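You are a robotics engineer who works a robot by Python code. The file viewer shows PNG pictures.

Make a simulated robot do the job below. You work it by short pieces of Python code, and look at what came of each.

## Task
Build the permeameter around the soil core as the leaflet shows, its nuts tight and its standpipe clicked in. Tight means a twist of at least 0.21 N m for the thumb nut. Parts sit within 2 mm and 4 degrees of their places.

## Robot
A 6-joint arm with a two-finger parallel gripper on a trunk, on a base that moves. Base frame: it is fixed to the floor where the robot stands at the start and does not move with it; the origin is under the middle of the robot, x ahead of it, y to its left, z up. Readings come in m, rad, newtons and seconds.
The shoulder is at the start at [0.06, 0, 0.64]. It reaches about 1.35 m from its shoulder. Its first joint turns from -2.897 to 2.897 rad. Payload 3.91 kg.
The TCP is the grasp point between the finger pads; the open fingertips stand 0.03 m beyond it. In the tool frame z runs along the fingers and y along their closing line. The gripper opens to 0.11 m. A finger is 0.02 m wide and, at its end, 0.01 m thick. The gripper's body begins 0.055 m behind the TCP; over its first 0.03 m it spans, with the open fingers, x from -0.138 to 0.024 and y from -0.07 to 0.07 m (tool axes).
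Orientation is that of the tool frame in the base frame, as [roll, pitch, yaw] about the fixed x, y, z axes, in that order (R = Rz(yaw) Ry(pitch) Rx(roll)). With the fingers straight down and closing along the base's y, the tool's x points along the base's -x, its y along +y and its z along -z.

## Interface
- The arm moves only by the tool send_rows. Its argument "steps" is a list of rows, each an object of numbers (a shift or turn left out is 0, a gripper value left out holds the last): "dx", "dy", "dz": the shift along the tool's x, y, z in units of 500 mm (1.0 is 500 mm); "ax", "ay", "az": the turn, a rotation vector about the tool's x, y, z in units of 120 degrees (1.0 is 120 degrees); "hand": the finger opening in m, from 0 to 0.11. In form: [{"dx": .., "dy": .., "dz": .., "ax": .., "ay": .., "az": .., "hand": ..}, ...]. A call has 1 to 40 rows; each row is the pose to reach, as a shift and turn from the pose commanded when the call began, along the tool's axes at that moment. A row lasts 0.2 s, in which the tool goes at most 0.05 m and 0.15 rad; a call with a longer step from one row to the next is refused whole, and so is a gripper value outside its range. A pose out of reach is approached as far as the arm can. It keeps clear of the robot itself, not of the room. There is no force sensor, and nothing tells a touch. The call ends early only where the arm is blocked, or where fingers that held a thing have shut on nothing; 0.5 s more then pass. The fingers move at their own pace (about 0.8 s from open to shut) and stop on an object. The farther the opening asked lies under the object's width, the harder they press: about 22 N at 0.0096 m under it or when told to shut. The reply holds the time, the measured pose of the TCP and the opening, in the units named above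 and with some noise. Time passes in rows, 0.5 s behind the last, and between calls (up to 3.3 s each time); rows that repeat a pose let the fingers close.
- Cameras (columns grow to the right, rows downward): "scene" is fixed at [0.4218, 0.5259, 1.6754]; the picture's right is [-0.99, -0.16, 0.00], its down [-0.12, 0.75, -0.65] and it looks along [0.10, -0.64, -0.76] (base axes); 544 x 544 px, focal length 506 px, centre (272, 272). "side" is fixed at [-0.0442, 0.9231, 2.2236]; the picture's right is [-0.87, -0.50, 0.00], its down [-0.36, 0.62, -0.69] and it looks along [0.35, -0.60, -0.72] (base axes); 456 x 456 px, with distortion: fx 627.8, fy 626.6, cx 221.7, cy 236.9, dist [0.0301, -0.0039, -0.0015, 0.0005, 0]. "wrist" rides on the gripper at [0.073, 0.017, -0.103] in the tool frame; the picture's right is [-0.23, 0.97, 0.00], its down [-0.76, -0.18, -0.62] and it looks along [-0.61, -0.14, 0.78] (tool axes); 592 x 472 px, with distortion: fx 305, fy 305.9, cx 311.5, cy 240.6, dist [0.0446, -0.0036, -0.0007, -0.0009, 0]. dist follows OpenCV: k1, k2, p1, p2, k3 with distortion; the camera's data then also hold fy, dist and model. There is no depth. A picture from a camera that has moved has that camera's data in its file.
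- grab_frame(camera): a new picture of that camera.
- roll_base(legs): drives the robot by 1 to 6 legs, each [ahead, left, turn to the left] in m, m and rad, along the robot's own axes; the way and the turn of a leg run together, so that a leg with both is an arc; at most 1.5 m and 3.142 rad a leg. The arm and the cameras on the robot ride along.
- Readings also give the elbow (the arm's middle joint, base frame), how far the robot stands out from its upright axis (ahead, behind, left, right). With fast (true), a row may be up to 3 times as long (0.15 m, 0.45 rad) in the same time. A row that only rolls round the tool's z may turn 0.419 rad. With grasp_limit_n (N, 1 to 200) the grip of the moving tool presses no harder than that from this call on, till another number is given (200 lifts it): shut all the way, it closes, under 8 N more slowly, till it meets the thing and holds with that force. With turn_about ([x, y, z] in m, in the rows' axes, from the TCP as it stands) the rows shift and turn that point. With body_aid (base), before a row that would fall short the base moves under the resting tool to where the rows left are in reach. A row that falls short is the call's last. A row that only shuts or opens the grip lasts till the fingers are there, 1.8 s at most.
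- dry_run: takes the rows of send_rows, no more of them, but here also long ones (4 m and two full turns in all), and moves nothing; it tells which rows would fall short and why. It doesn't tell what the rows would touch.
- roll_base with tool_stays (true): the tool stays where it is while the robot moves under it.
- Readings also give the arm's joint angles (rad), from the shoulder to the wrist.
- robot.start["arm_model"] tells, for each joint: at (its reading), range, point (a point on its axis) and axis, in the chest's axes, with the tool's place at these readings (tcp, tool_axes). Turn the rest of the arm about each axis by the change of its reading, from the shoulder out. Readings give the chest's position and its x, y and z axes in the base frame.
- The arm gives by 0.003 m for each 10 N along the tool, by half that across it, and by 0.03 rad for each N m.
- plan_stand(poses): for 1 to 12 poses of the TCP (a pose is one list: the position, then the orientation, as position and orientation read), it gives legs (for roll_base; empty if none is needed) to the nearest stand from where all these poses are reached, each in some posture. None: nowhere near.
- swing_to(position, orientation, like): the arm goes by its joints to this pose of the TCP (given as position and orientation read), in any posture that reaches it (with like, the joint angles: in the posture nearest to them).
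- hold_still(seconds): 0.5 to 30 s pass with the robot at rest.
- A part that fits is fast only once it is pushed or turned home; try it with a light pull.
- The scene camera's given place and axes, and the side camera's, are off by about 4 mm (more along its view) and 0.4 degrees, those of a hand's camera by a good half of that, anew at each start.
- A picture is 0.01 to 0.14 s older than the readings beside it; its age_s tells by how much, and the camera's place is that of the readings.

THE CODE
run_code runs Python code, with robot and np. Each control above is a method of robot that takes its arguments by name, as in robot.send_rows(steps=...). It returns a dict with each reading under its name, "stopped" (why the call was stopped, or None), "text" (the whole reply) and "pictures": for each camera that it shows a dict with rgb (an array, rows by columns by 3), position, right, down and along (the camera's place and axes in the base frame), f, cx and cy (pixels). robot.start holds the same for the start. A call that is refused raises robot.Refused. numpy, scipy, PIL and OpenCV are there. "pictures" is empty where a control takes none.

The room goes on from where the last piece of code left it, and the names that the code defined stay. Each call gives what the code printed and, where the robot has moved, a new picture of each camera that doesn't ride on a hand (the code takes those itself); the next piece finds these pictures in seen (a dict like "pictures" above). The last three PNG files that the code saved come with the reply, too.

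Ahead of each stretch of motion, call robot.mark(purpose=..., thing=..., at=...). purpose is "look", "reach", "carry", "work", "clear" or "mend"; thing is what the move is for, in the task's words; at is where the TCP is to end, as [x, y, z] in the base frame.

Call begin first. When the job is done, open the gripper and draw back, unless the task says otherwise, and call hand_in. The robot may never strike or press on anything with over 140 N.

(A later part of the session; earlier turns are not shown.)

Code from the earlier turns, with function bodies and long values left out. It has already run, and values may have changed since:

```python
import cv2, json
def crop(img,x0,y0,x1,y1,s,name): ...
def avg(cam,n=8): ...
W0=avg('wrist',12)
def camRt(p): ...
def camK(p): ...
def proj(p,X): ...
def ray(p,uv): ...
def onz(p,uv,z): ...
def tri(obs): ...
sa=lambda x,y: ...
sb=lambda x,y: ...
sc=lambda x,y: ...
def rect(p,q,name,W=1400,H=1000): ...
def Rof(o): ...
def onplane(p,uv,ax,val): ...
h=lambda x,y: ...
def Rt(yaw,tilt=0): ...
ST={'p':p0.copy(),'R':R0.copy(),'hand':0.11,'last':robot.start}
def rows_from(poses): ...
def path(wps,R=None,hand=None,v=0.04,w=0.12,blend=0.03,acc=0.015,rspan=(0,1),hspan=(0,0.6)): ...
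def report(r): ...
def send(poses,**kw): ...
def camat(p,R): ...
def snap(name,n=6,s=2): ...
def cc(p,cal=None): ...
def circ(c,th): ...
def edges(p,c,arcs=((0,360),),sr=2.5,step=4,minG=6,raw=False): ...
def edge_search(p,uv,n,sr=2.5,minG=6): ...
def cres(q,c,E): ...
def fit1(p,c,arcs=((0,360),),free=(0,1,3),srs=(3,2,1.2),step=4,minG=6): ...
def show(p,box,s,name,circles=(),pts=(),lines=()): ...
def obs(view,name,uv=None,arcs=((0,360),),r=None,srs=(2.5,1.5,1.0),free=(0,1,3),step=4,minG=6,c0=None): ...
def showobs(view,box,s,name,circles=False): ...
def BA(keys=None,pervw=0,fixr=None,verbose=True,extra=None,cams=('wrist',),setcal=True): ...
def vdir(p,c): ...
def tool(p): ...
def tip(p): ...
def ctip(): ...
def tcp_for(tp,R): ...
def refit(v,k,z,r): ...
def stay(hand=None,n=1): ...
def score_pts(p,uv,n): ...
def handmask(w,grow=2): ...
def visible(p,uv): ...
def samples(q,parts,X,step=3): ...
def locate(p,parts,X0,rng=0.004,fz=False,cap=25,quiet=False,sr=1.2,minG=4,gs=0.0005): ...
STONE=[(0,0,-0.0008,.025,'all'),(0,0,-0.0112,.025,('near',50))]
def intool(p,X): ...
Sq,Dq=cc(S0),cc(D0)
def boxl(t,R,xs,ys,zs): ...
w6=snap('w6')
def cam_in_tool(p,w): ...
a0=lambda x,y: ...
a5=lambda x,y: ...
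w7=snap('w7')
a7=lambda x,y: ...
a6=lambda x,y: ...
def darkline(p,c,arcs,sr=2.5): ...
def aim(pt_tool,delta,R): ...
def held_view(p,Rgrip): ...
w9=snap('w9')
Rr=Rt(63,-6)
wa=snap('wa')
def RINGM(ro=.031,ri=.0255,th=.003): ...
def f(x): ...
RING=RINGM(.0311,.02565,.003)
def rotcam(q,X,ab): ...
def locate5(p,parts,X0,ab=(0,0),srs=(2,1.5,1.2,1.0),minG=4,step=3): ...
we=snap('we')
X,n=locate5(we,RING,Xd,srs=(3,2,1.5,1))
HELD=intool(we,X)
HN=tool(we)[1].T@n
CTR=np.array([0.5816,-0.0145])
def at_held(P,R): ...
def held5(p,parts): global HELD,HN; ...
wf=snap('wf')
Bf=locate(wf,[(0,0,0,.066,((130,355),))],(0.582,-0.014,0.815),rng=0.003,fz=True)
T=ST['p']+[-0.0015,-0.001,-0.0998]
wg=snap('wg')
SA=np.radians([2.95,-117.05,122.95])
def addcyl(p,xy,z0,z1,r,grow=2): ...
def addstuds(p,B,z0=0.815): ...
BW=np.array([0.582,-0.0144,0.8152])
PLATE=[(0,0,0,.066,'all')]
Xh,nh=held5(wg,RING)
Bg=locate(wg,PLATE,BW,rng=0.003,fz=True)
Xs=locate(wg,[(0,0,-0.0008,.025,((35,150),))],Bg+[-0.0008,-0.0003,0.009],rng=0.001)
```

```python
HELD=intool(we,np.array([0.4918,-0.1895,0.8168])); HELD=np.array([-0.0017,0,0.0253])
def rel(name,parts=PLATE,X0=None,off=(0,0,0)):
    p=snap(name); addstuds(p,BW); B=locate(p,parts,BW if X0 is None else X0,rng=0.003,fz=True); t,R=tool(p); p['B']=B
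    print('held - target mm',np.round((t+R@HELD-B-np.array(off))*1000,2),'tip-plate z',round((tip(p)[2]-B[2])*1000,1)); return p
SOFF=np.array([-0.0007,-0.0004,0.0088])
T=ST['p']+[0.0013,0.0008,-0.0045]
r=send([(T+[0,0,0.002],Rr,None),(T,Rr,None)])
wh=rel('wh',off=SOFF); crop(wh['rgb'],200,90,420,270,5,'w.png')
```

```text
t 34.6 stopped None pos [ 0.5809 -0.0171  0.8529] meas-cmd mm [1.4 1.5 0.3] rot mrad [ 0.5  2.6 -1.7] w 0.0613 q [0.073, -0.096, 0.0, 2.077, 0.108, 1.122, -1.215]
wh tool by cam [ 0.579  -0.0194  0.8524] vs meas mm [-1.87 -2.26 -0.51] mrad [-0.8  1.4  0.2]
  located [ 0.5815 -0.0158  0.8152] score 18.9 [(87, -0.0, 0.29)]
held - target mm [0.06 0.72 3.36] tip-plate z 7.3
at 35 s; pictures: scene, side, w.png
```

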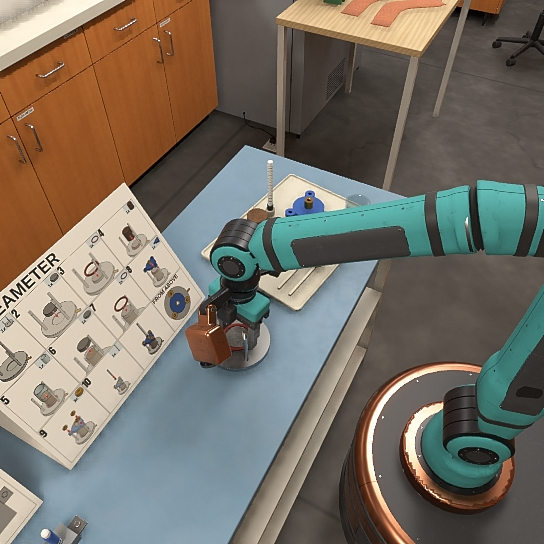

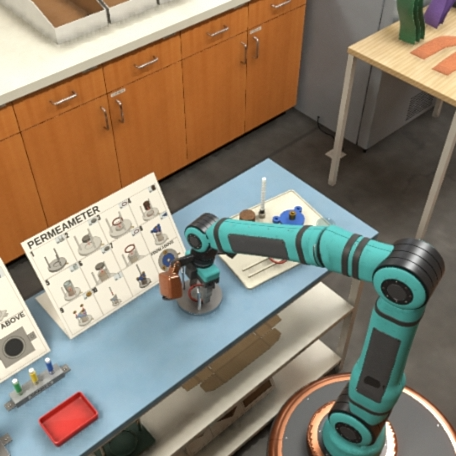

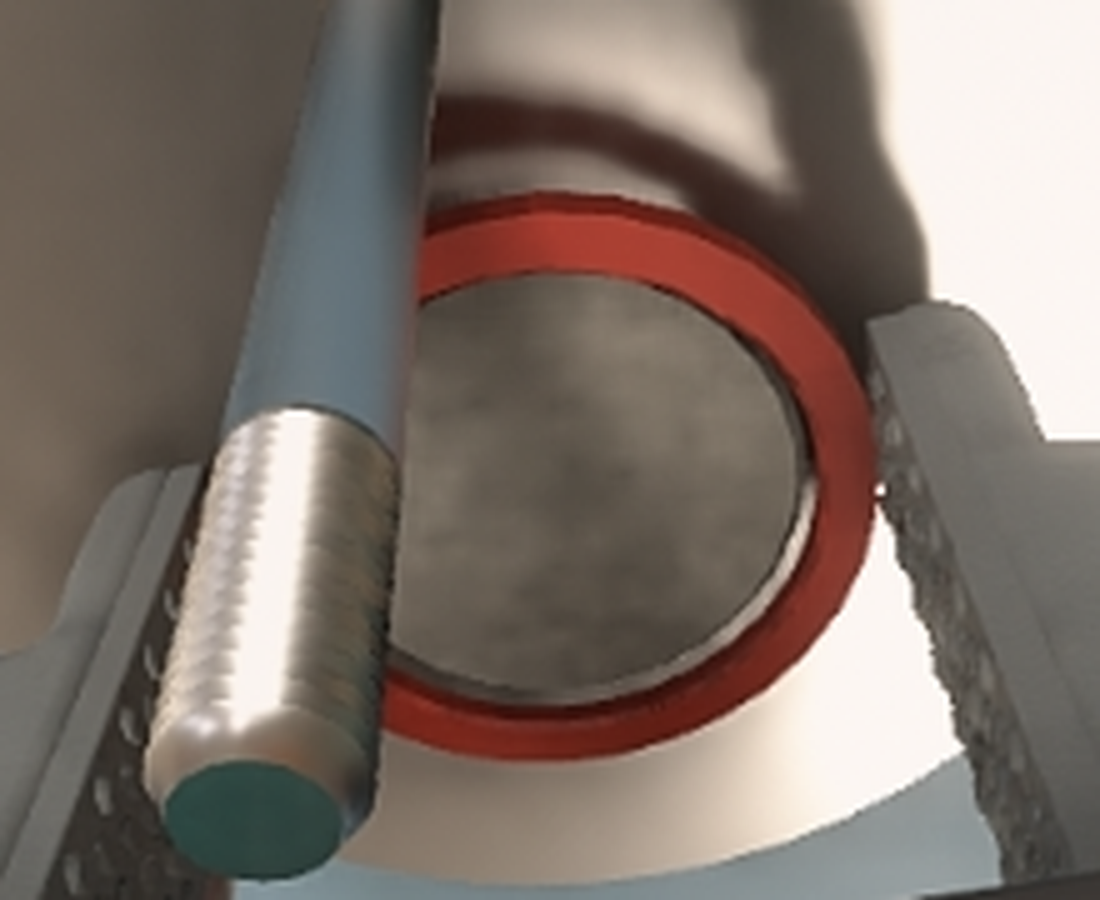

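```python
T=ST['p']+[0,-0.0006,-0.0053]
r=send([(T+[0,0,0.0045],Rr,None),(T+[0,0,0.002],Rr,None),(T,Rr,None)])
wi=rel('wi',off=SOFF); H0=HELD.copy(); Xh,nh=held5(wi,RING); HELD=H0; crop(wi['rgb'],200,90,420,270,5,'w.png')
```

```text
t 35.5 stopped None pos [ 0.5811 -0.0188  0.8463] meas-cmd mm [ 1.6  0.4 -1. ] rot mrad [ 1.4  4.4 -1.5] w 0.0613 q [0.075, -0.093, 0.0, 2.084, 0.108, 1.112, -1.22]
wi tool by cam [ 0.5779 -0.0209  0.847 ] vs meas mm [-3.24 -2.11  0.74] mrad [-3.5  0.1  0.4]
  located [ 0.5806 -0.016   0.8153] score 18.8 [(85, 0.0, 0.32)]
held - target mm [-0.16 -0.71 -2.1 ] tip-plate z 1.9
  pose5 [ 0.58   -0.016   0.8203] tilt deg [ 0.43 -2.54] rms 0.34 87
  held [-0.0026  0.0002  0.0272] was [-0.0017  0.      0.0253]
at 35 s; pictures: scene, side, w.png
```

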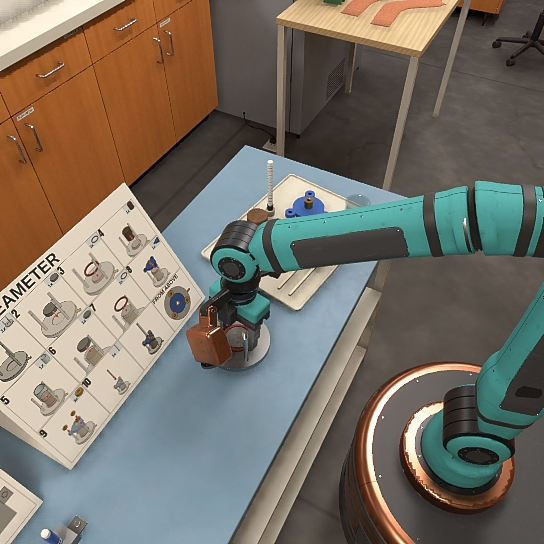

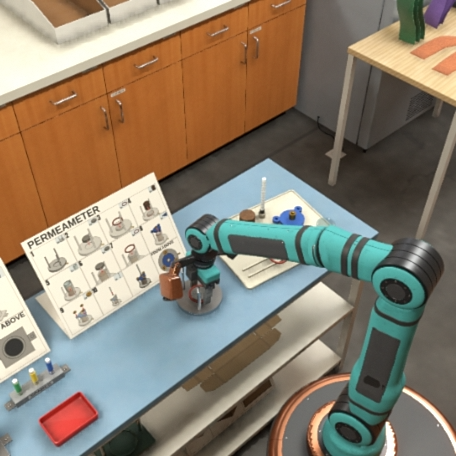

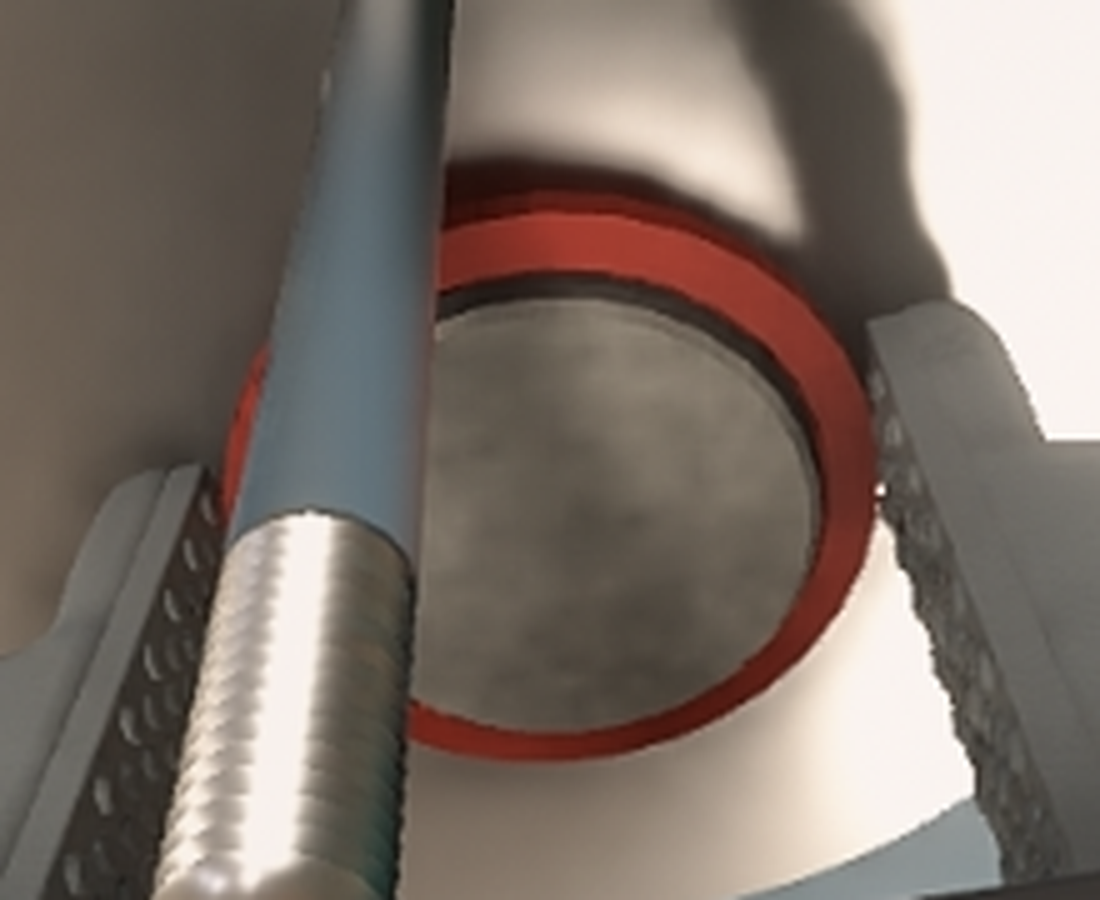

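```python
robot.mark(purpose='clear',thing='lower sealing ring',at=[0.580,-0.018,0.96])
up=ST['p']+[0,0,0.113]
r=send(stay(0.072)+path([up],acc=0.012))
wj=snap('wj'); addstuds(wj,BW); Bj=locate(wj,PLATE,BW,rng=0.003,fz=True)
Xs=locate(wj,STONE[:1],Bj+SOFF,rng=0.002); Xr=locate(wj,[(0,0,0,.0311,'all')],Bj+[0,0,0.003],rng=0.002); print(Xs-Bj,Xr-Bj); 
X,n=locate5(wj,[(0,0,0,.0311,'all')],Xr); print(X-Bj)
crop(wj['rgb'],200,0,420,190,5,'w.png')
```

```text
t 37.5 stopped None pos [ 0.5799 -0.0197  0.9613] meas-cmd mm [ 0.4 -0.5  1. ] rot mrad [ 0.5  4.9 -1.5] w 0.0723 q [0.077, -0.138, 0.0, 1.915, 0.099, 1.326, -1.197]
wj tool by cam [ 0.5808 -0.0192  0.9601] vs meas mm [ 0.86  0.46 -1.17] mrad [-1.   0.1  4.3]
  located [ 0.583  -0.0141  0.8149] score 21.5 [(90, 0.0, 0.21)]
  located [ 0.5824 -0.0147  0.8237] score 25.0 [(108, 0.2, 0.21)]
  located [ 0.5824 -0.0152  0.8179] score 24.9 [(106, 0.03, 0.34)]
[-0.0006 -0.0006  0.0088] [-0.0006 -0.0011  0.003 ]
  pose5 [ 0.5823 -0.0153  0.8172] tilt deg [ 1.59 -2.  ] rms 0.17 106
[-0.0008 -0.0013  0.0023]
at 37 s; pictures: scene, side, w.png
```

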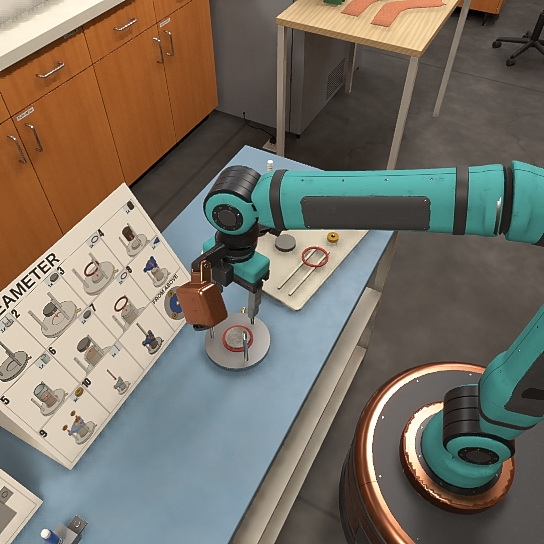

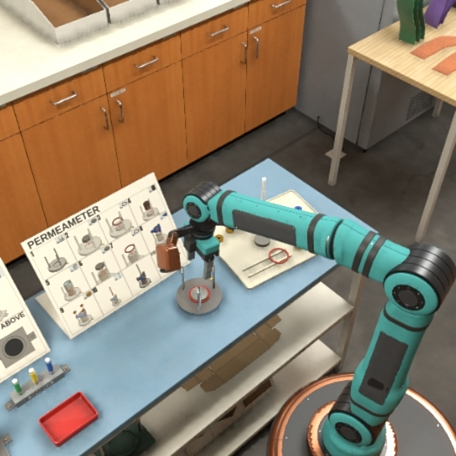

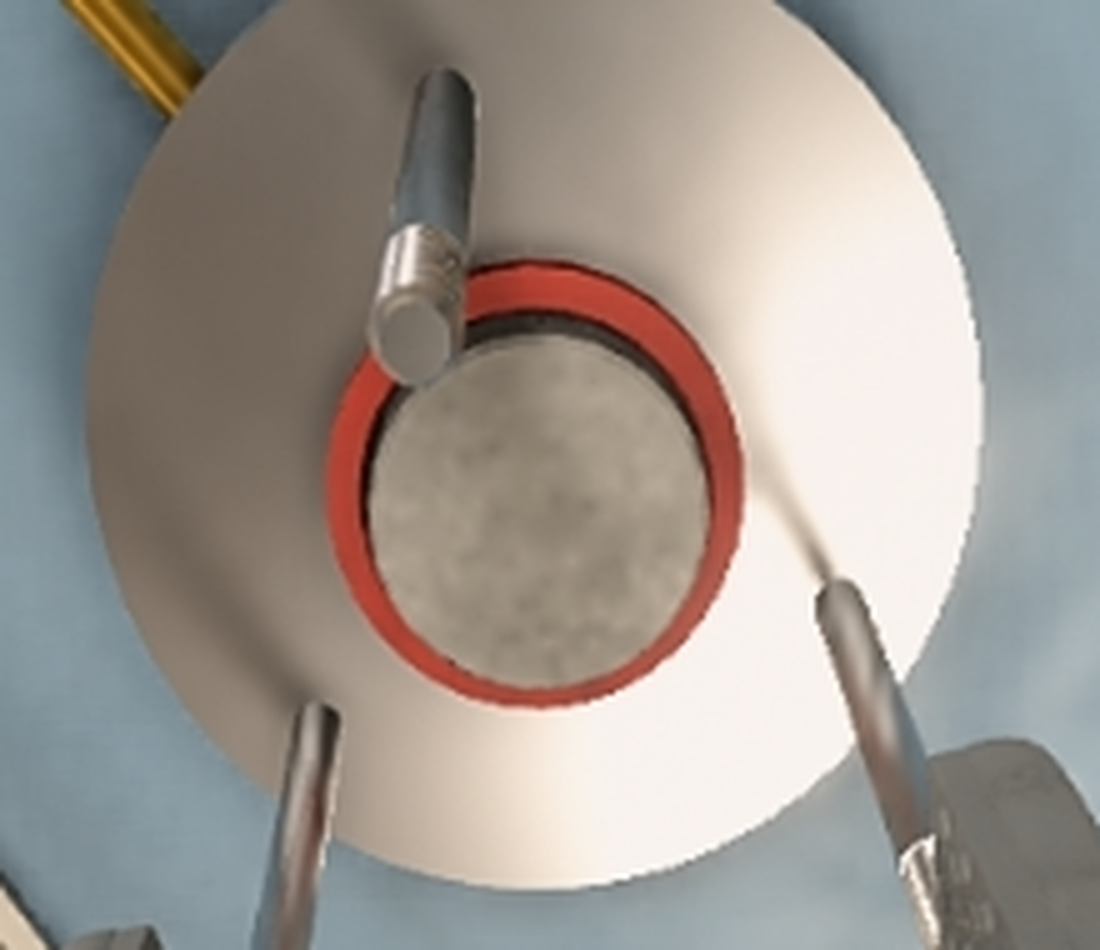

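```python
Rc_=Rt(38,0)
robot.mark(purpose='reach',thing='soil core',at=[0.6014,-0.3376,0.86])
r=send(path([tcp_for((0.6014,-0.3376,0.94),Rc_),tcp_for((0.6014,-0.3376,0.888),Rc_)],Rc_,rspan=(0.05,0.8),blend=0.04))
wk=snap('wk')
CORE=[(0,0,-0.0008,.025,'all'),(0,0,-0.0492,.025,('near',60))]
Xk=locate(wk,CORE,(0.6014,-0.3376,0.855),rng=0.004,fz=True); print(Xk-tip(wk))
```

```text
t 40.3 stopped None pos [ 0.602  -0.3374  0.9191] meas-cmd mm [0.6 0.2 1.1] rot mrad [ 1.1 -0.4  0.4] w 0.0723 q [0.557, 0.084, 0.0, 1.754, 0.002, 1.299, -1.222]
wk tool by cam [ 0.6028 -0.3389  0.9196] vs meas mm [ 0.84 -1.47  0.51] mrad [-1.   1.8  1. ]
  located [ 0.6016 -0.3388  0.8554] score 21.6 [(120, -0.0, 0.28), (40, 0.01, 0.11)]
[-0.0012  0.     -0.0342]
at 40 s; pictures: scene, side, w.png
```

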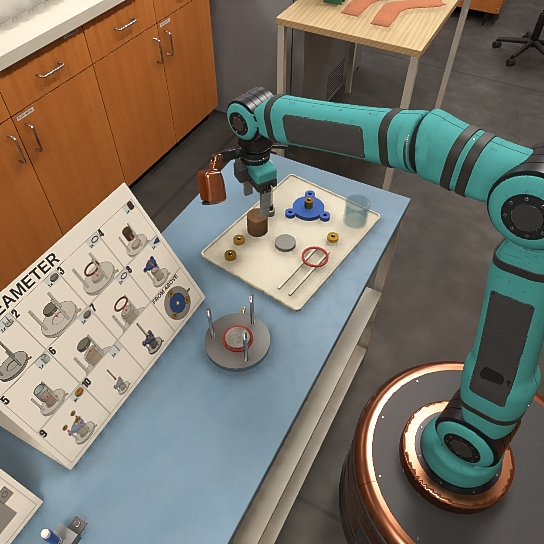

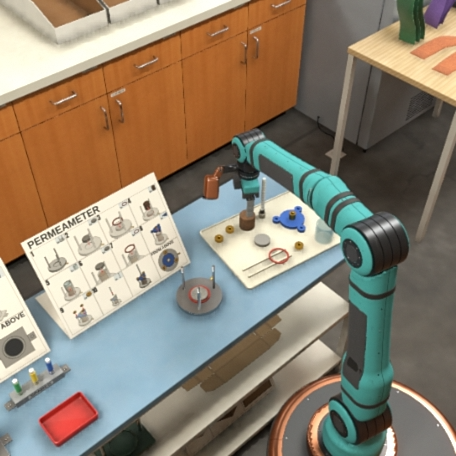

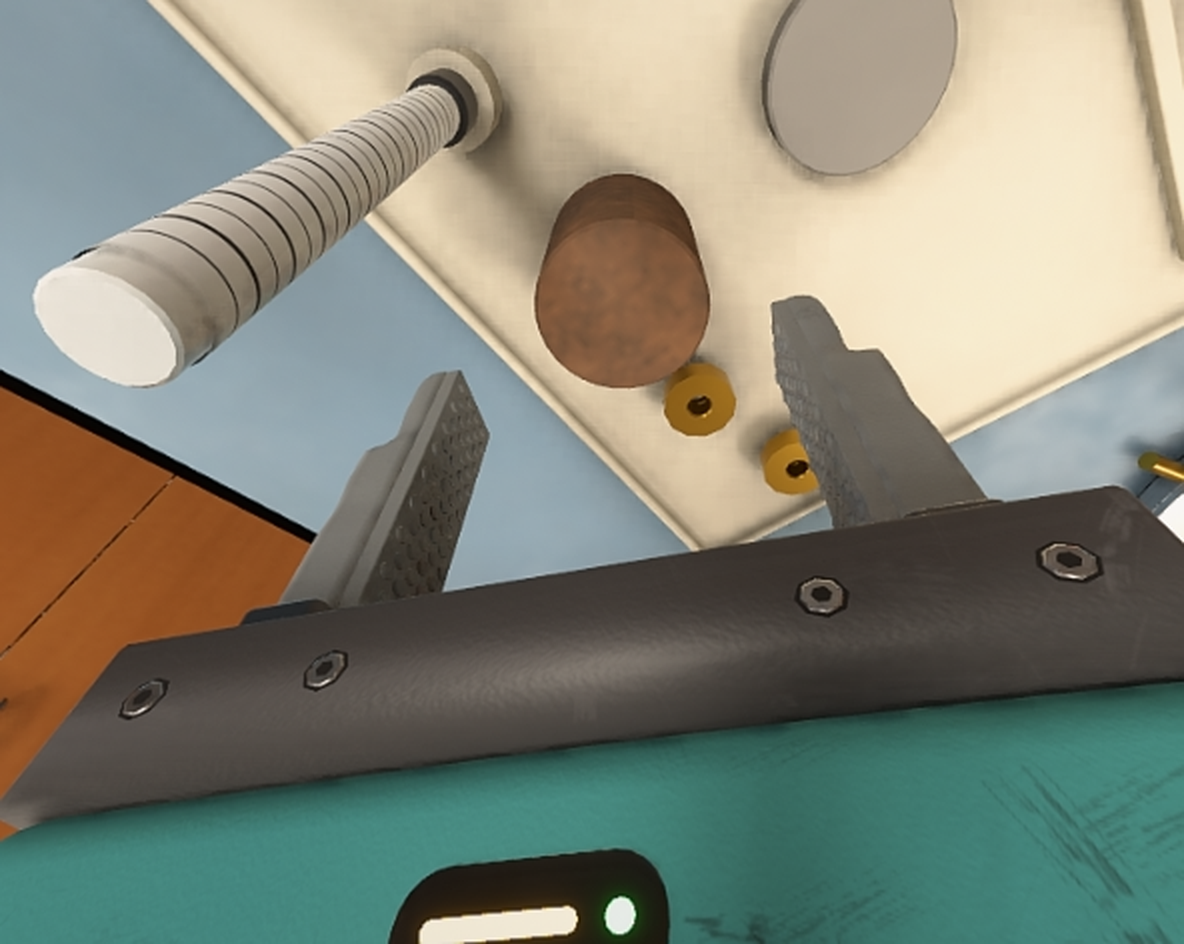

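```python
Pp,e=tri([(cc(wk),h(106,325)),(Sq,sa(401,107))]); pt=intool(wk,Pp); print(Pp,e,pt)
assert pt[0]>0.045 and pt[1]<-0.025
T=ST['p']+[-0.0012,0,-0.0342-0.024]
r=send(path([T],acc=0.008))
wl=snap('wl'); Xl=locate(wl,CORE,Xk,rng=0.004,fz=True); print(Xl-tip(wl),intool(wl,Xl))
```

```text
[ 0.5803 -0.402   0.9663] [np.float64(0.2), np.float64(0.2)] [ 0.0567 -0.0357 -0.0466]
t 41.6 stopped None pos [ 0.6025 -0.3356  0.8603] meas-cmd mm [2.3 2.  0.5] rot mrad [-0.  -2.6  0.4] w 0.0723 q [0.557, 0.103, 0.0, 1.841, 0.002, 1.192, -1.222]
wl tool by cam [ 0.6017 -0.3362  0.8593] vs meas mm [-0.84 -0.62 -0.96] mrad [-1.3  2.9  3.9]
  located [ 0.6019 -0.3381  0.8542] score 19.1 [(116, -0.01, 0.31), (40, 0.0, 0.14)]
[ 0.0003 -0.0018  0.0249] [ 0.0009 -0.0016  0.0051]
at 42 s; pictures: scene, side, w.png
```

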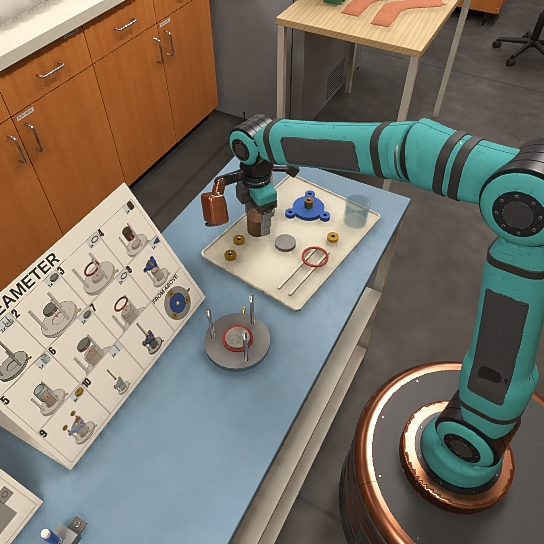

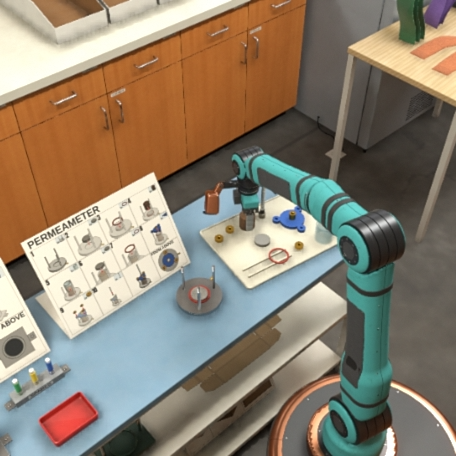

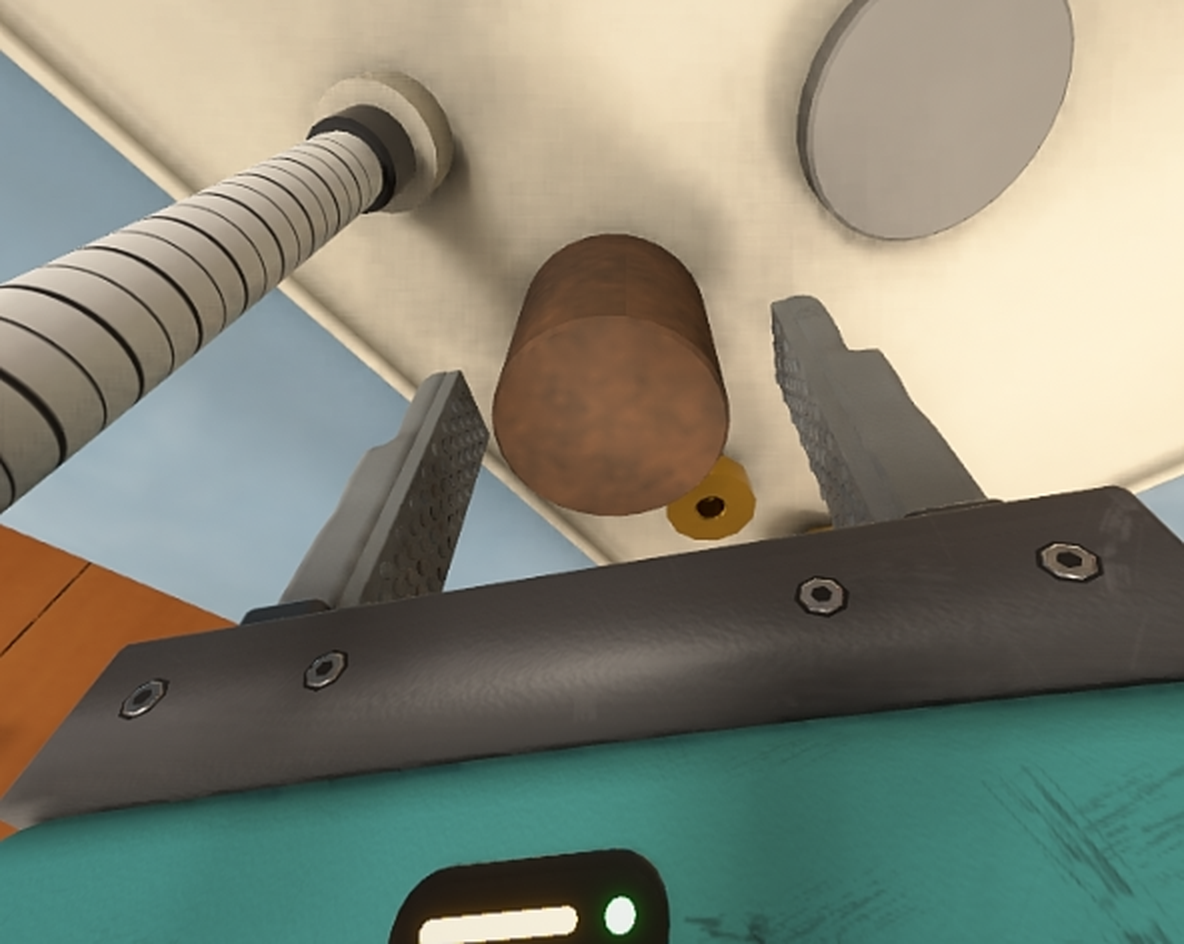

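```python
T=ST['p']+[0.0004,-0.001,0]
r=send([(T,Rc_,0.0455)]*3)
wm=snap('wm'); Xm=locate(wm,CORE,Xl,rng=0.003,fz=True); HELD=intool(wm,Xm); HN=tool(wm)[1].T@[0,0,1]; print(HELD)
assert 0.047<r['width']<0.051
Rb=Rt(2.95,0)
robot.mark(purpose='carry',thing='soil core',at=[0.5815,-0.015,0.879])
r=send(path([ST['p']+[0,0,0.123],at_held((0.5815,-0.0148,0.972),Rb)],Rb,v=0.035,acc=0.012,blend=0.05,rspan=(0.25,0.95)))
wn=snap('wn'); addstuds(wn,BW); Xh,nh=held5(wn,CORE); addcyl(wn,Xh,Xh[2]-.05,Xh[2],.025)
Bn=locate(wn,PLATE,BW,rng=0.003,fz=True); print('core-stone',Xh-Bn-SOFF)
```

```text
t 42.3 stopped None pos [ 0.6019 -0.3353  0.8614] meas-cmd mm [1.3 3.3 1.6] rot mrad [ 1.7 -1.2  0.4] w 0.0496 q [0.557, 0.105, 0.0, 1.84, 0.002, 1.194, -1.222]
wm tool by cam [ 0.6019 -0.3354  0.8602] vs meas mm [-0.05 -0.08 -1.18] mrad [-2.2  2.2  1.9]
  located [ 0.6012 -0.3359  0.855 ] score 18.4 [(85, 0.0, 0.29), (40, 0.01, 0.14)]
[ 0.0008 -0.      0.0052]
t 45.9 stopped None pos [ 0.5841 -0.0134  0.9782] meas-cmd mm [1.8 1.3 1. ] rot mrad [-4.4 -3.2  3.1] w 0.0496 q [0.023, -0.122, 0.0, 1.866, -0.003, 1.395, -0.077]
wn tool by cam [ 0.5834 -0.0131  0.9786] vs meas mm [-0.67  0.3   0.44] mrad [ 0.4  2.1 -0.2]
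  pose5 [ 0.5827 -0.0132  0.9733] tilt deg [-0.26 -0.14] rms 0.21 122
  held [ 0.0007 -0.      0.0053] was [ 0.0008 -0.      0.0052]
  located [ 0.5821 -0.0143  0.8155] score 23.0 [(68, 0.0, 0.14)]
core-stone [0.0013 0.0015 0.1491]
at 46 s; pictures: scene, side, w.png
```

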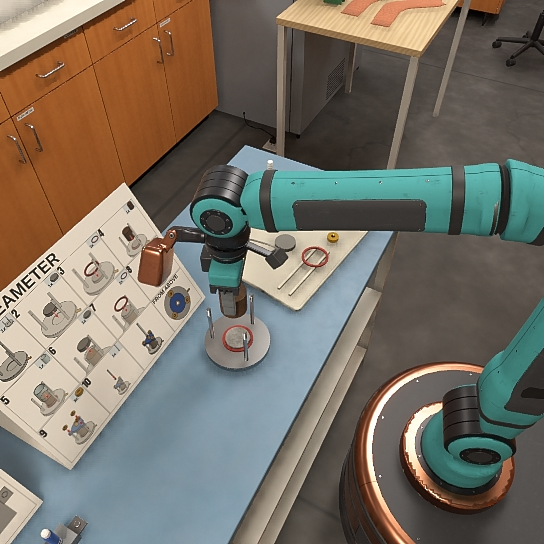

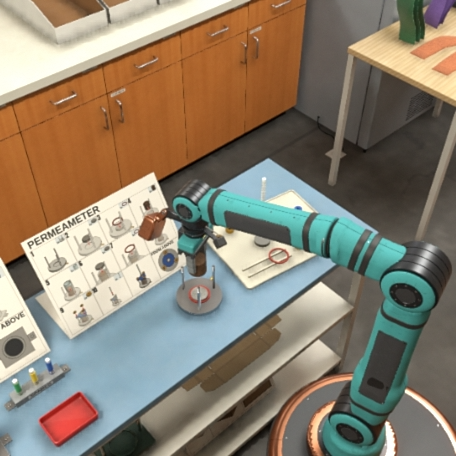

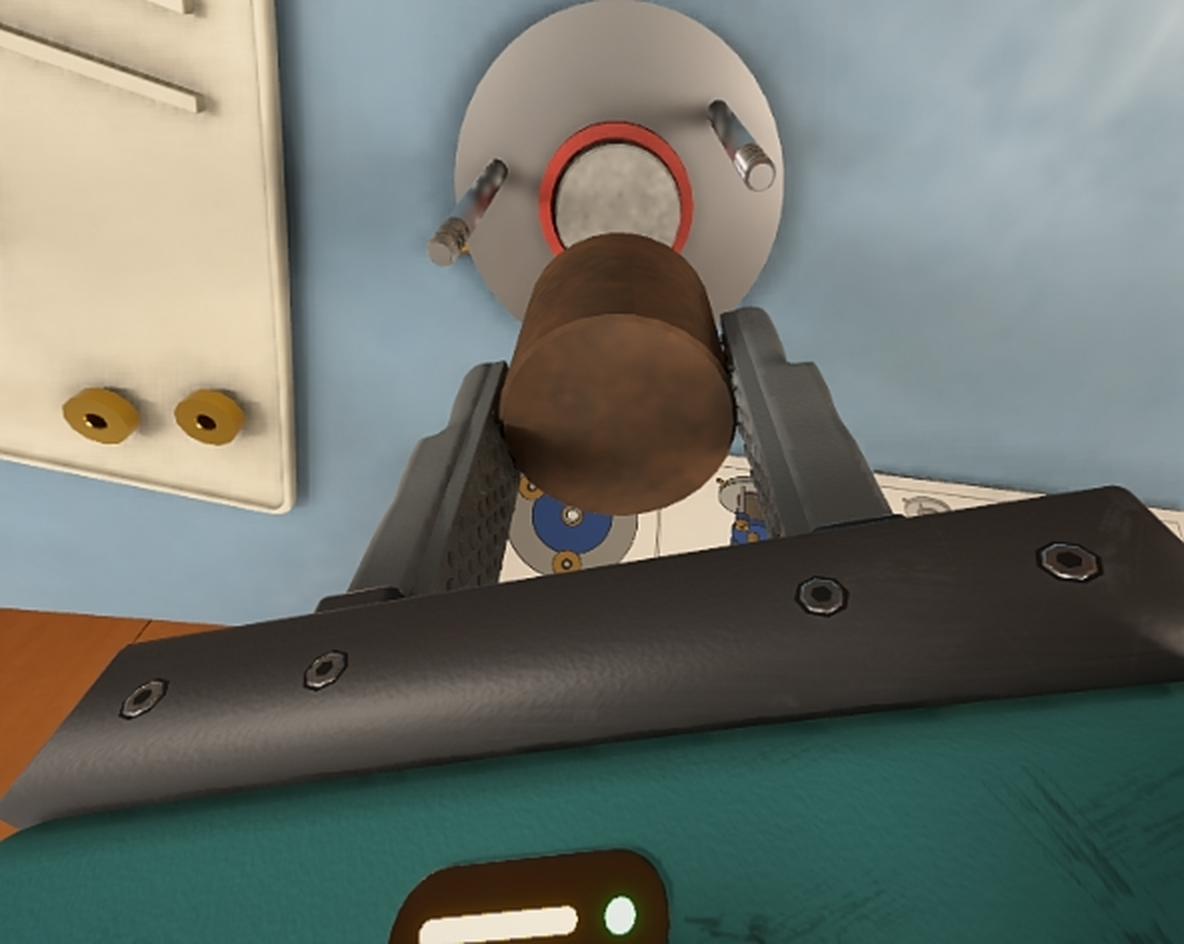

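```python
Xs=locate(wn,STONE[:1],Bn+SOFF,rng=0.001); print('stone off',Xs-Bn)
def rel(name,off,hgt,rad,parts=None):
    p=snap(name); addstuds(p,BW); t,R=tool(p)
    if parts: held5(p,parts)
    X=t+R@HELD; Xb=X-R@HN*hgt; addcyl(p,X,X[2]-hgt,X[2],rad)
    B=locate(p,PLATE,BW,rng=0.003,fz=True); p['B']=B; d=Xb-B-np.array(off)
    print('held bottom - target mm',np.round(d*1000,2),'top',np.round((X-B-np.array(off))*1000,2),'tip-plate z',round((tip(p)[2]-B[2])*1000,1)); return p,d
T=ST['p']+[-0.0012,-0.0014,-0.095]
r=send(path([T+[0,0,0.06],T],v=0.025,acc=0.008))
COFF=np.array([-0.0005,-0.0004,0.009])
wo,d=rel('wo',COFF,.05,.025,CORE); crop(wo['rgb'],130,0,480,300,3.4,'w.png')
```

```text
located [ 0.5814 -0.0148  0.8243] score 25.0 [(77, 0.09, 0.28)]
stone off [-0.0007 -0.0004  0.0088]
t 47.7 stopped None pos [ 0.5832 -0.0141  0.8847] meas-cmd mm [2.1 2.  2.5] rot mrad [-5.4 -3.3  3.1] w 0.0496 q [0.026, -0.096, 0.0, 2.016, -0.005, 1.216, -0.079]
wo tool by cam [ 0.5826 -0.0144  0.8828] vs meas mm [-0.58 -0.27 -1.91] mrad [1.  4.3 1. ]
  pose5 [ 0.5818 -0.0145  0.8776] tilt deg [-0.28  0.07] rms 0.23 116
  held [ 0.0008 -0.      0.0052] was [ 0.0007 -0.      0.0053]
  located [ 0.5824 -0.0141  0.8145] score 23.5 [(57, 0.0, 0.16)]
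held bottom - target mm [-0.15 -0.22  4.08] top [-0.09  0.03 54.08] tip-plate z 38.3
at 48 s; pictures: scene, side, w.png
```

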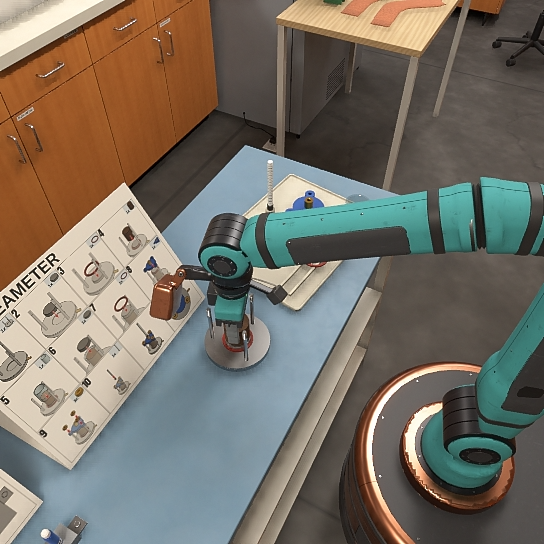

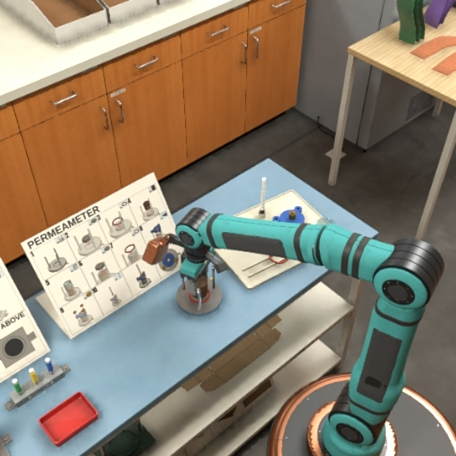

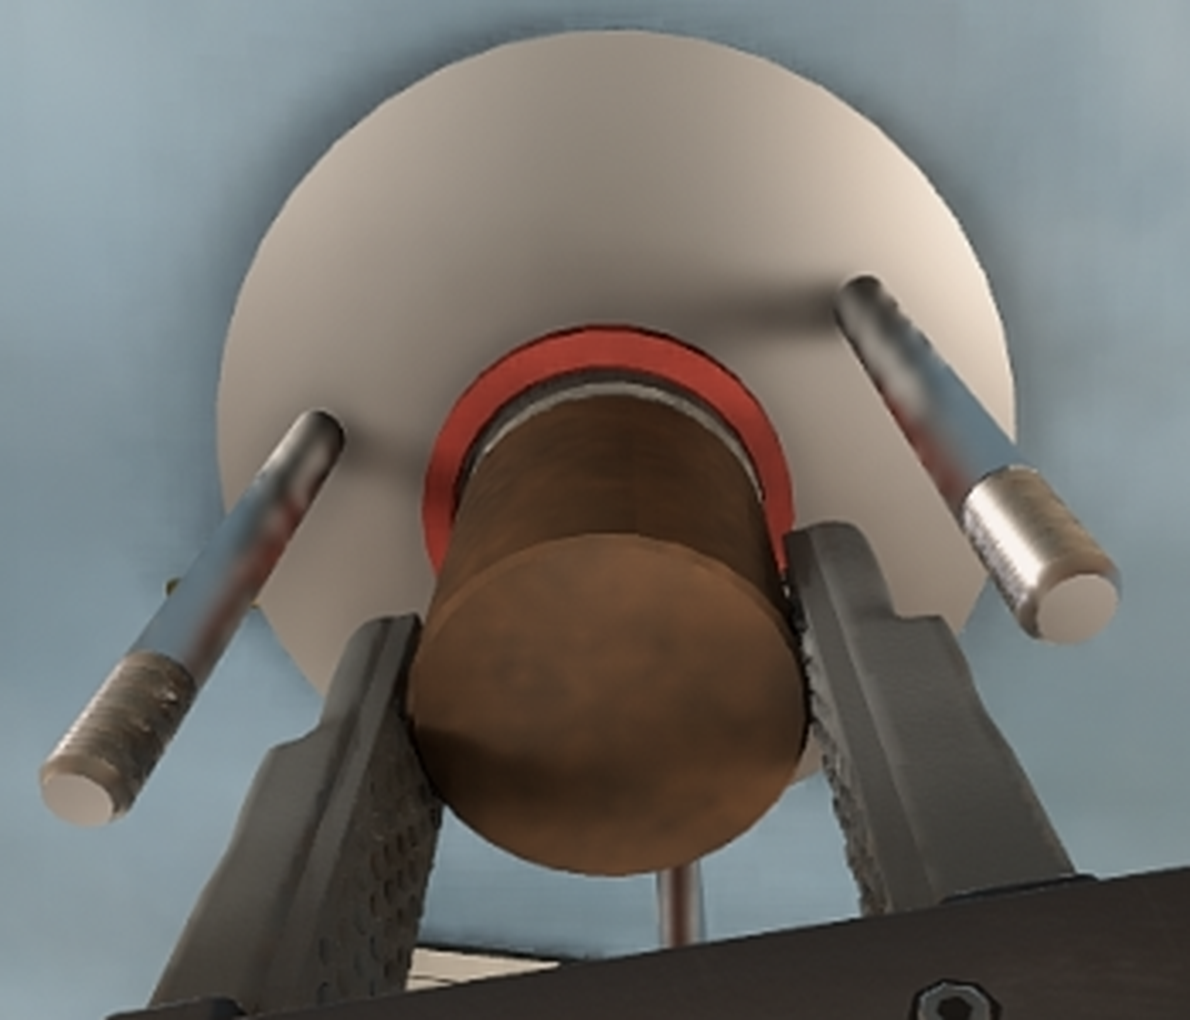

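```python
T=ST['p']+[0.0001,0.0001,-0.0045]
r=send([(T+[0,0,0.002],Rb,None),(T,Rb,None)])
wp,d=rel('wp',COFF,.05,.025,CORE); crop(wp['rgb'],130,0,480,300,3.4,'w.png')
```

```text
t 48.4 stopped None pos [ 0.5822 -0.014   0.8796] meas-cmd mm [1.  2.  1.9] rot mrad [-4.4 -3.2  3.1] w 0.0496 q [0.026, -0.094, 0.0, 2.023, -0.003, 1.21, -0.079]
wp tool by cam [ 0.5823 -0.0156  0.8794] vs meas mm [ 0.06 -1.58 -0.19] mrad [0.7 3.8 1.2]
  pose5 [ 0.5815 -0.0157  0.8741] tilt deg [-0.3  -0.09] rms 0.21 117
  held [ 0.0007 -0.0001  0.0053] was [ 0.0008 -0.      0.0052]
  located [ 0.5824 -0.015   0.8156] score 23.5 [(59, -0.0, 0.15)]
held bottom - target mm [-0.27 -0.55 -0.55] top [-0.35 -0.29 49.45] tip-plate z 33.8
at 48 s; pictures: scene, side, w.png
```

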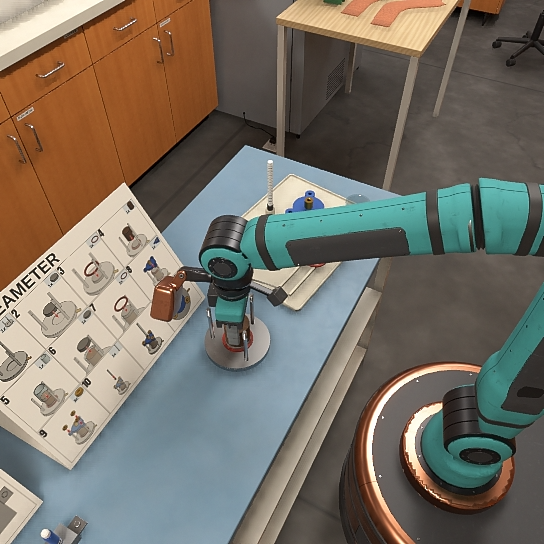

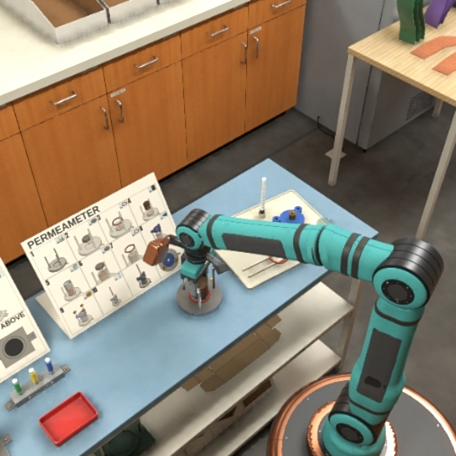

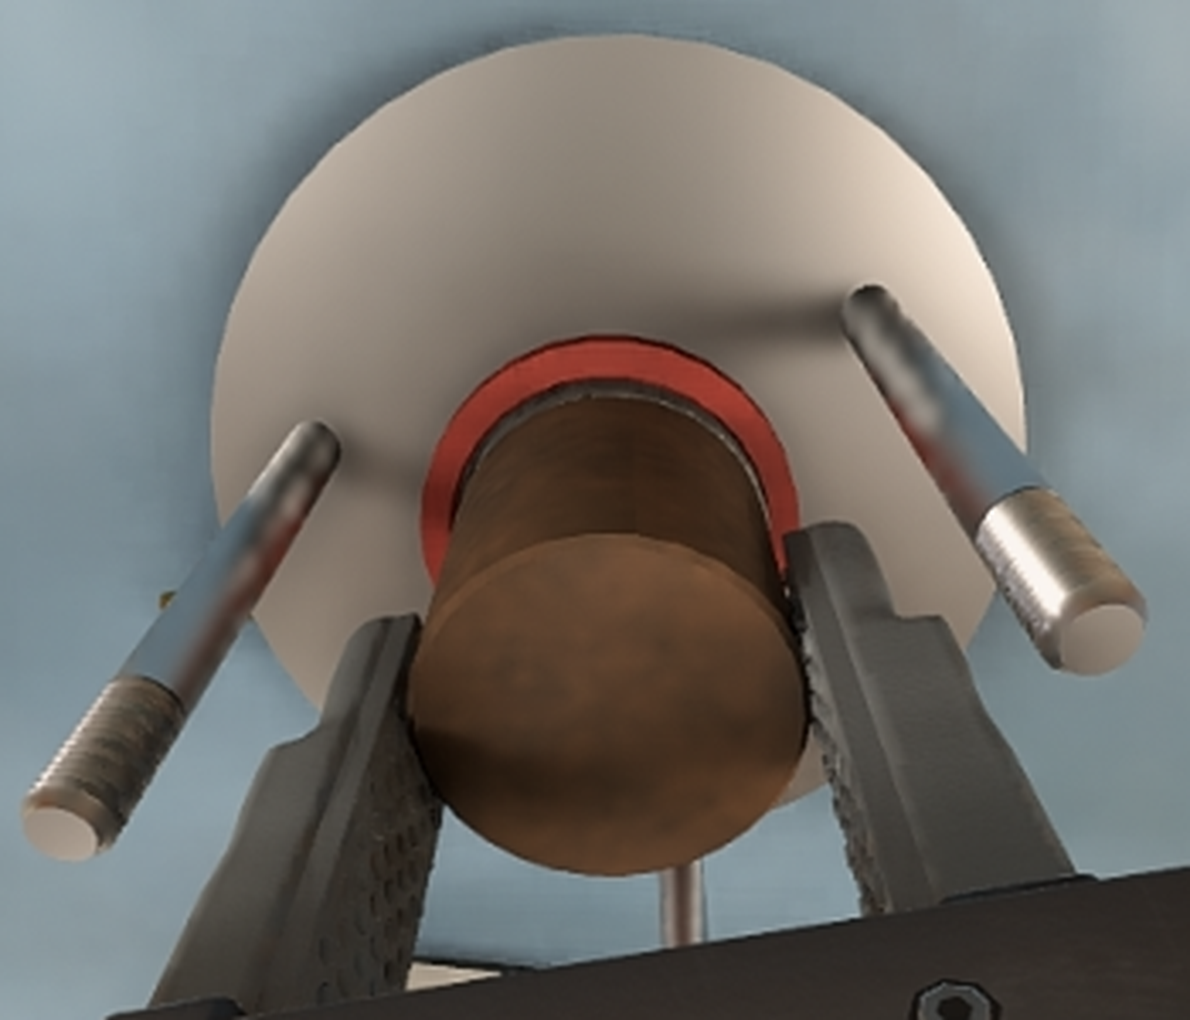

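```python
robot.mark(purpose='clear',thing='soil core',at=[0.581,-0.016,0.96])
r=send(stay(0.056)+path([ST['p']+[0,0,0.083]],hand=0.082,hspan=(0,1),acc=0.012))
wq=snap('wq'); addstuds(wq,BW); Xq=locate(wq,CORE[:1],BW+[-.0008,-.0008,.059],rng=0.003,fz=True); addcyl(wq,Xq,Xq[2]-.05,Xq[2],.025)
Bq=locate(wq,PLATE,BW,rng=0.003,fz=True); print('core-base',Xq-Bq)
crop(wq['rgb'],190,0,430,230,4,'w.png')
print(tri([(cc(W0),sc(476,328)),(Sq,sa(843,310))]),onz(cc(W0),sc(420,260),0.805))
Pc=tri([(cc(W0),sc(476,328)),(Sq,sa(843,310))])[0]
show(W0,(370,80,460,170),10,'a.png',circles=[[*Pc,.031],[*Pc,.026],[Pc[0],Pc[1],.805,.031]])
```

```text
t 50.4 stopped None pos [ 0.5821 -0.0151  0.961 ] meas-cmd mm [0.9 0.9 0.3] rot mrad [-2.5 -1.1  3.1] w 0.0817 q [0.03, -0.122, 0.0, 1.897, -0.002, 1.363, -0.082]
wq tool by cam [ 0.5811 -0.0161  0.961 ] vs meas mm [-1.   -1.02  0.02] mrad [ 0.5  1.2 -0.3]
  located [ 0.5807 -0.0157  0.8743] score 19.2 [(110, 0.01, 0.15)]
  located [ 0.5818 -0.0149  0.8154] score 21.9 [(101, 0.0, 0.15)]
core-base [-0.0011 -0.0008  0.059 ]
(array([ 0.3672, -0.4097,  0.867 ]), [np.float64(0.4), np.float64(0.4)]) [[ 0.3678 -0.4099  0.805 ]]
at 50 s; pictures: scene, side, w.png, a.png
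```

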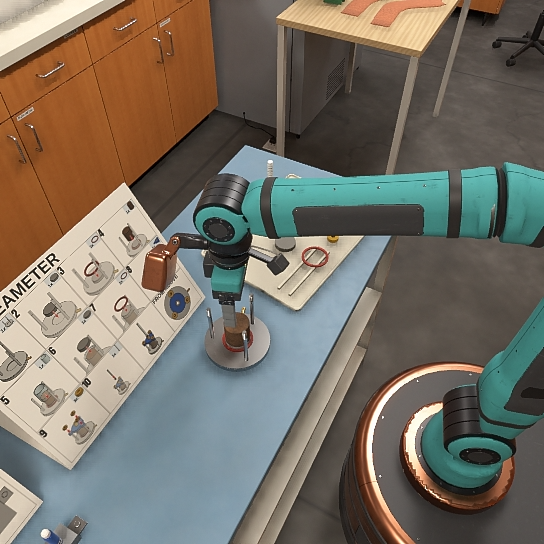

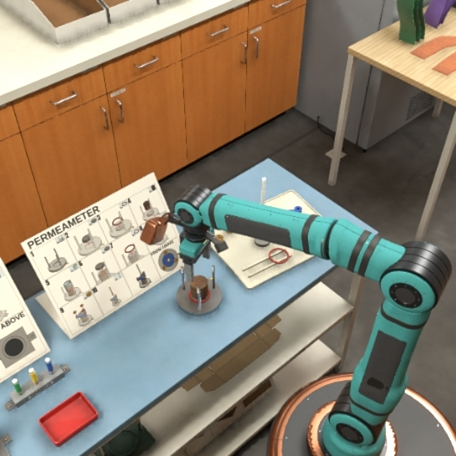

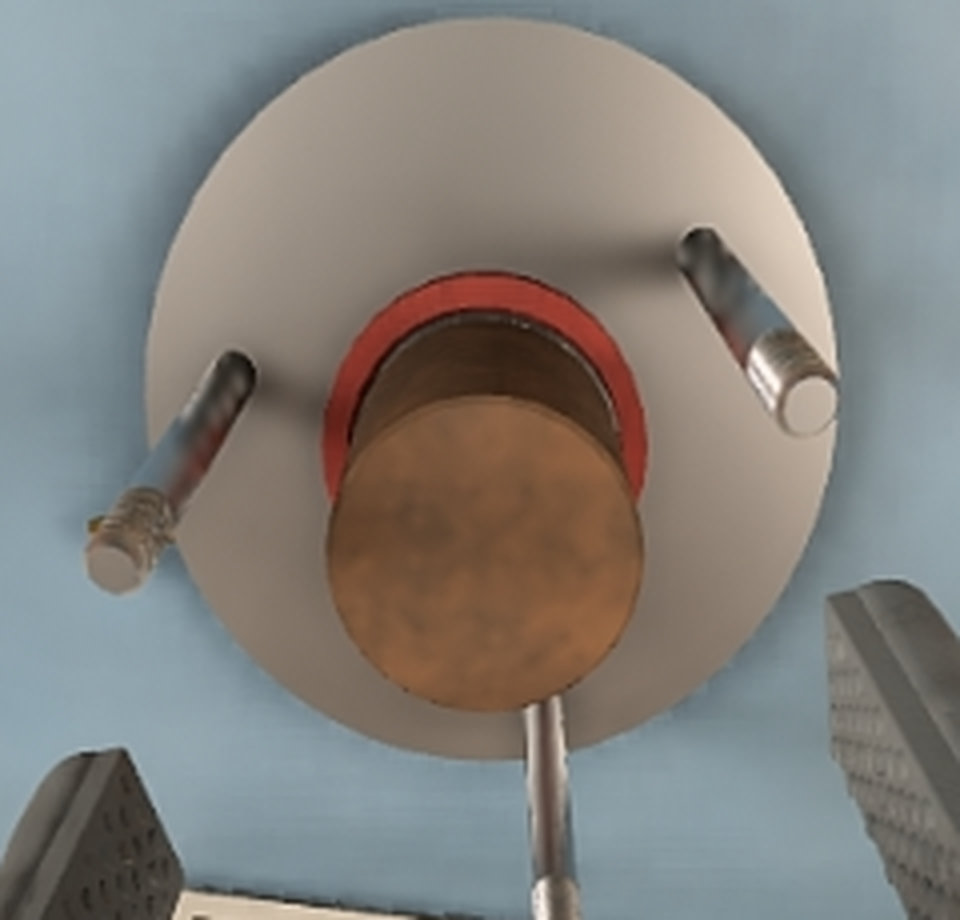

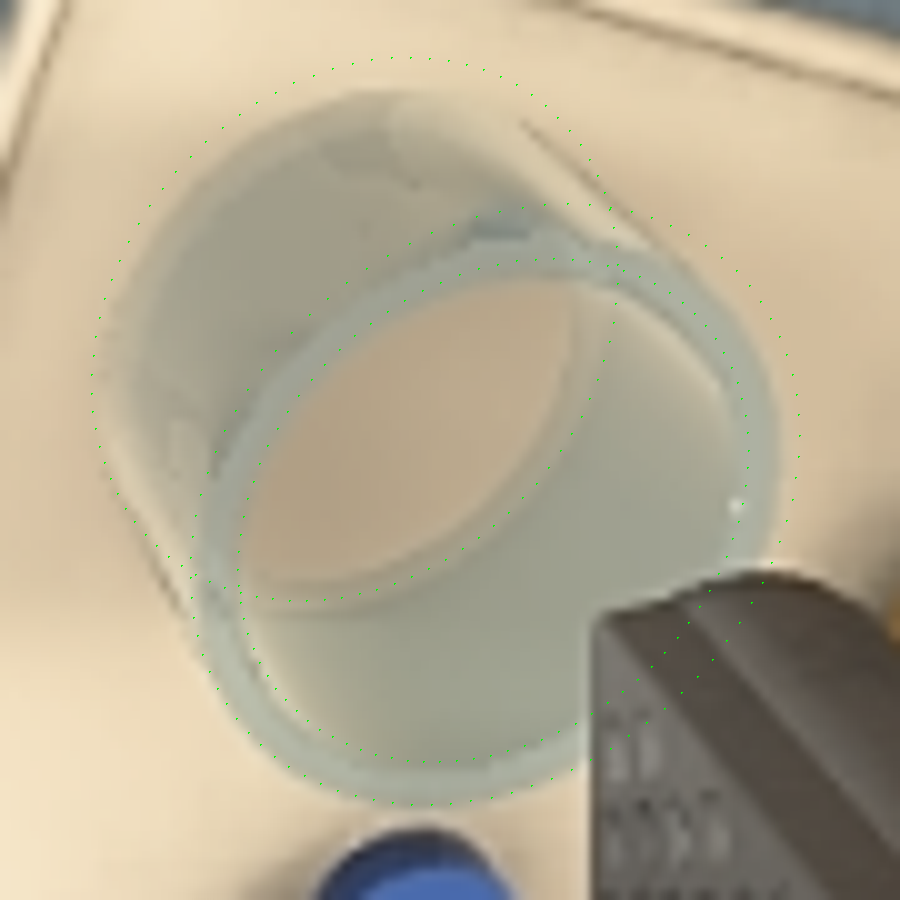

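```python
robot.mark(purpose='reach',thing='clear cylinder',at=[0.369,-0.4095,0.872])
r=send(path([tcp_for((0.3685,-0.4098,0.94),Rb),tcp_for((0.3685,-0.4098,0.89),Rb)],v=0.045,blend=0.04))
wr=snap('wr')
def CYLM(ro=.03,ri=.026,H=.062): return [(0,0,0,ro,'all'),(0,0,0,ri,'all'),(0,0,-H,ro,('near',60)),(0,0,-H,ri,('far',60))]
Xr=locate(wr,CYLM(),(0.369,-0.4095,0.867),rng=0.004,fz=True,minG=2,cap=8); print(Xr-tip(wr))
show(wr,(220,60,400,230),6,'a.png',pts=wr['dbg'])
```

```text
t 53.7 stopped None pos [ 0.3687 -0.4103  0.9213] meas-cmd mm [ 0.2 -0.5  1.3] rot mrad [ 1.6 -0.9  0.1] w 0.0817 q [0.927, -0.126, 0.0, 1.974, 0.0, 1.29, -0.981]
wr tool by cam [ 0.3678 -0.4098  0.9204] vs meas mm [-0.9   0.55 -0.94] mrad [-1.6  4.1  4.6]
  located [ 0.3684 -0.4106  0.8648] score 6.9 [(120, -0.05, 0.32), (113, 0.24, 0.54), (39, -0.01, 0.41), (40, -0.5, 0.22)]
[ 0.0007 -0.0008 -0.0256]
at 54 s; pictures: scene, side, w.png, a.png
```

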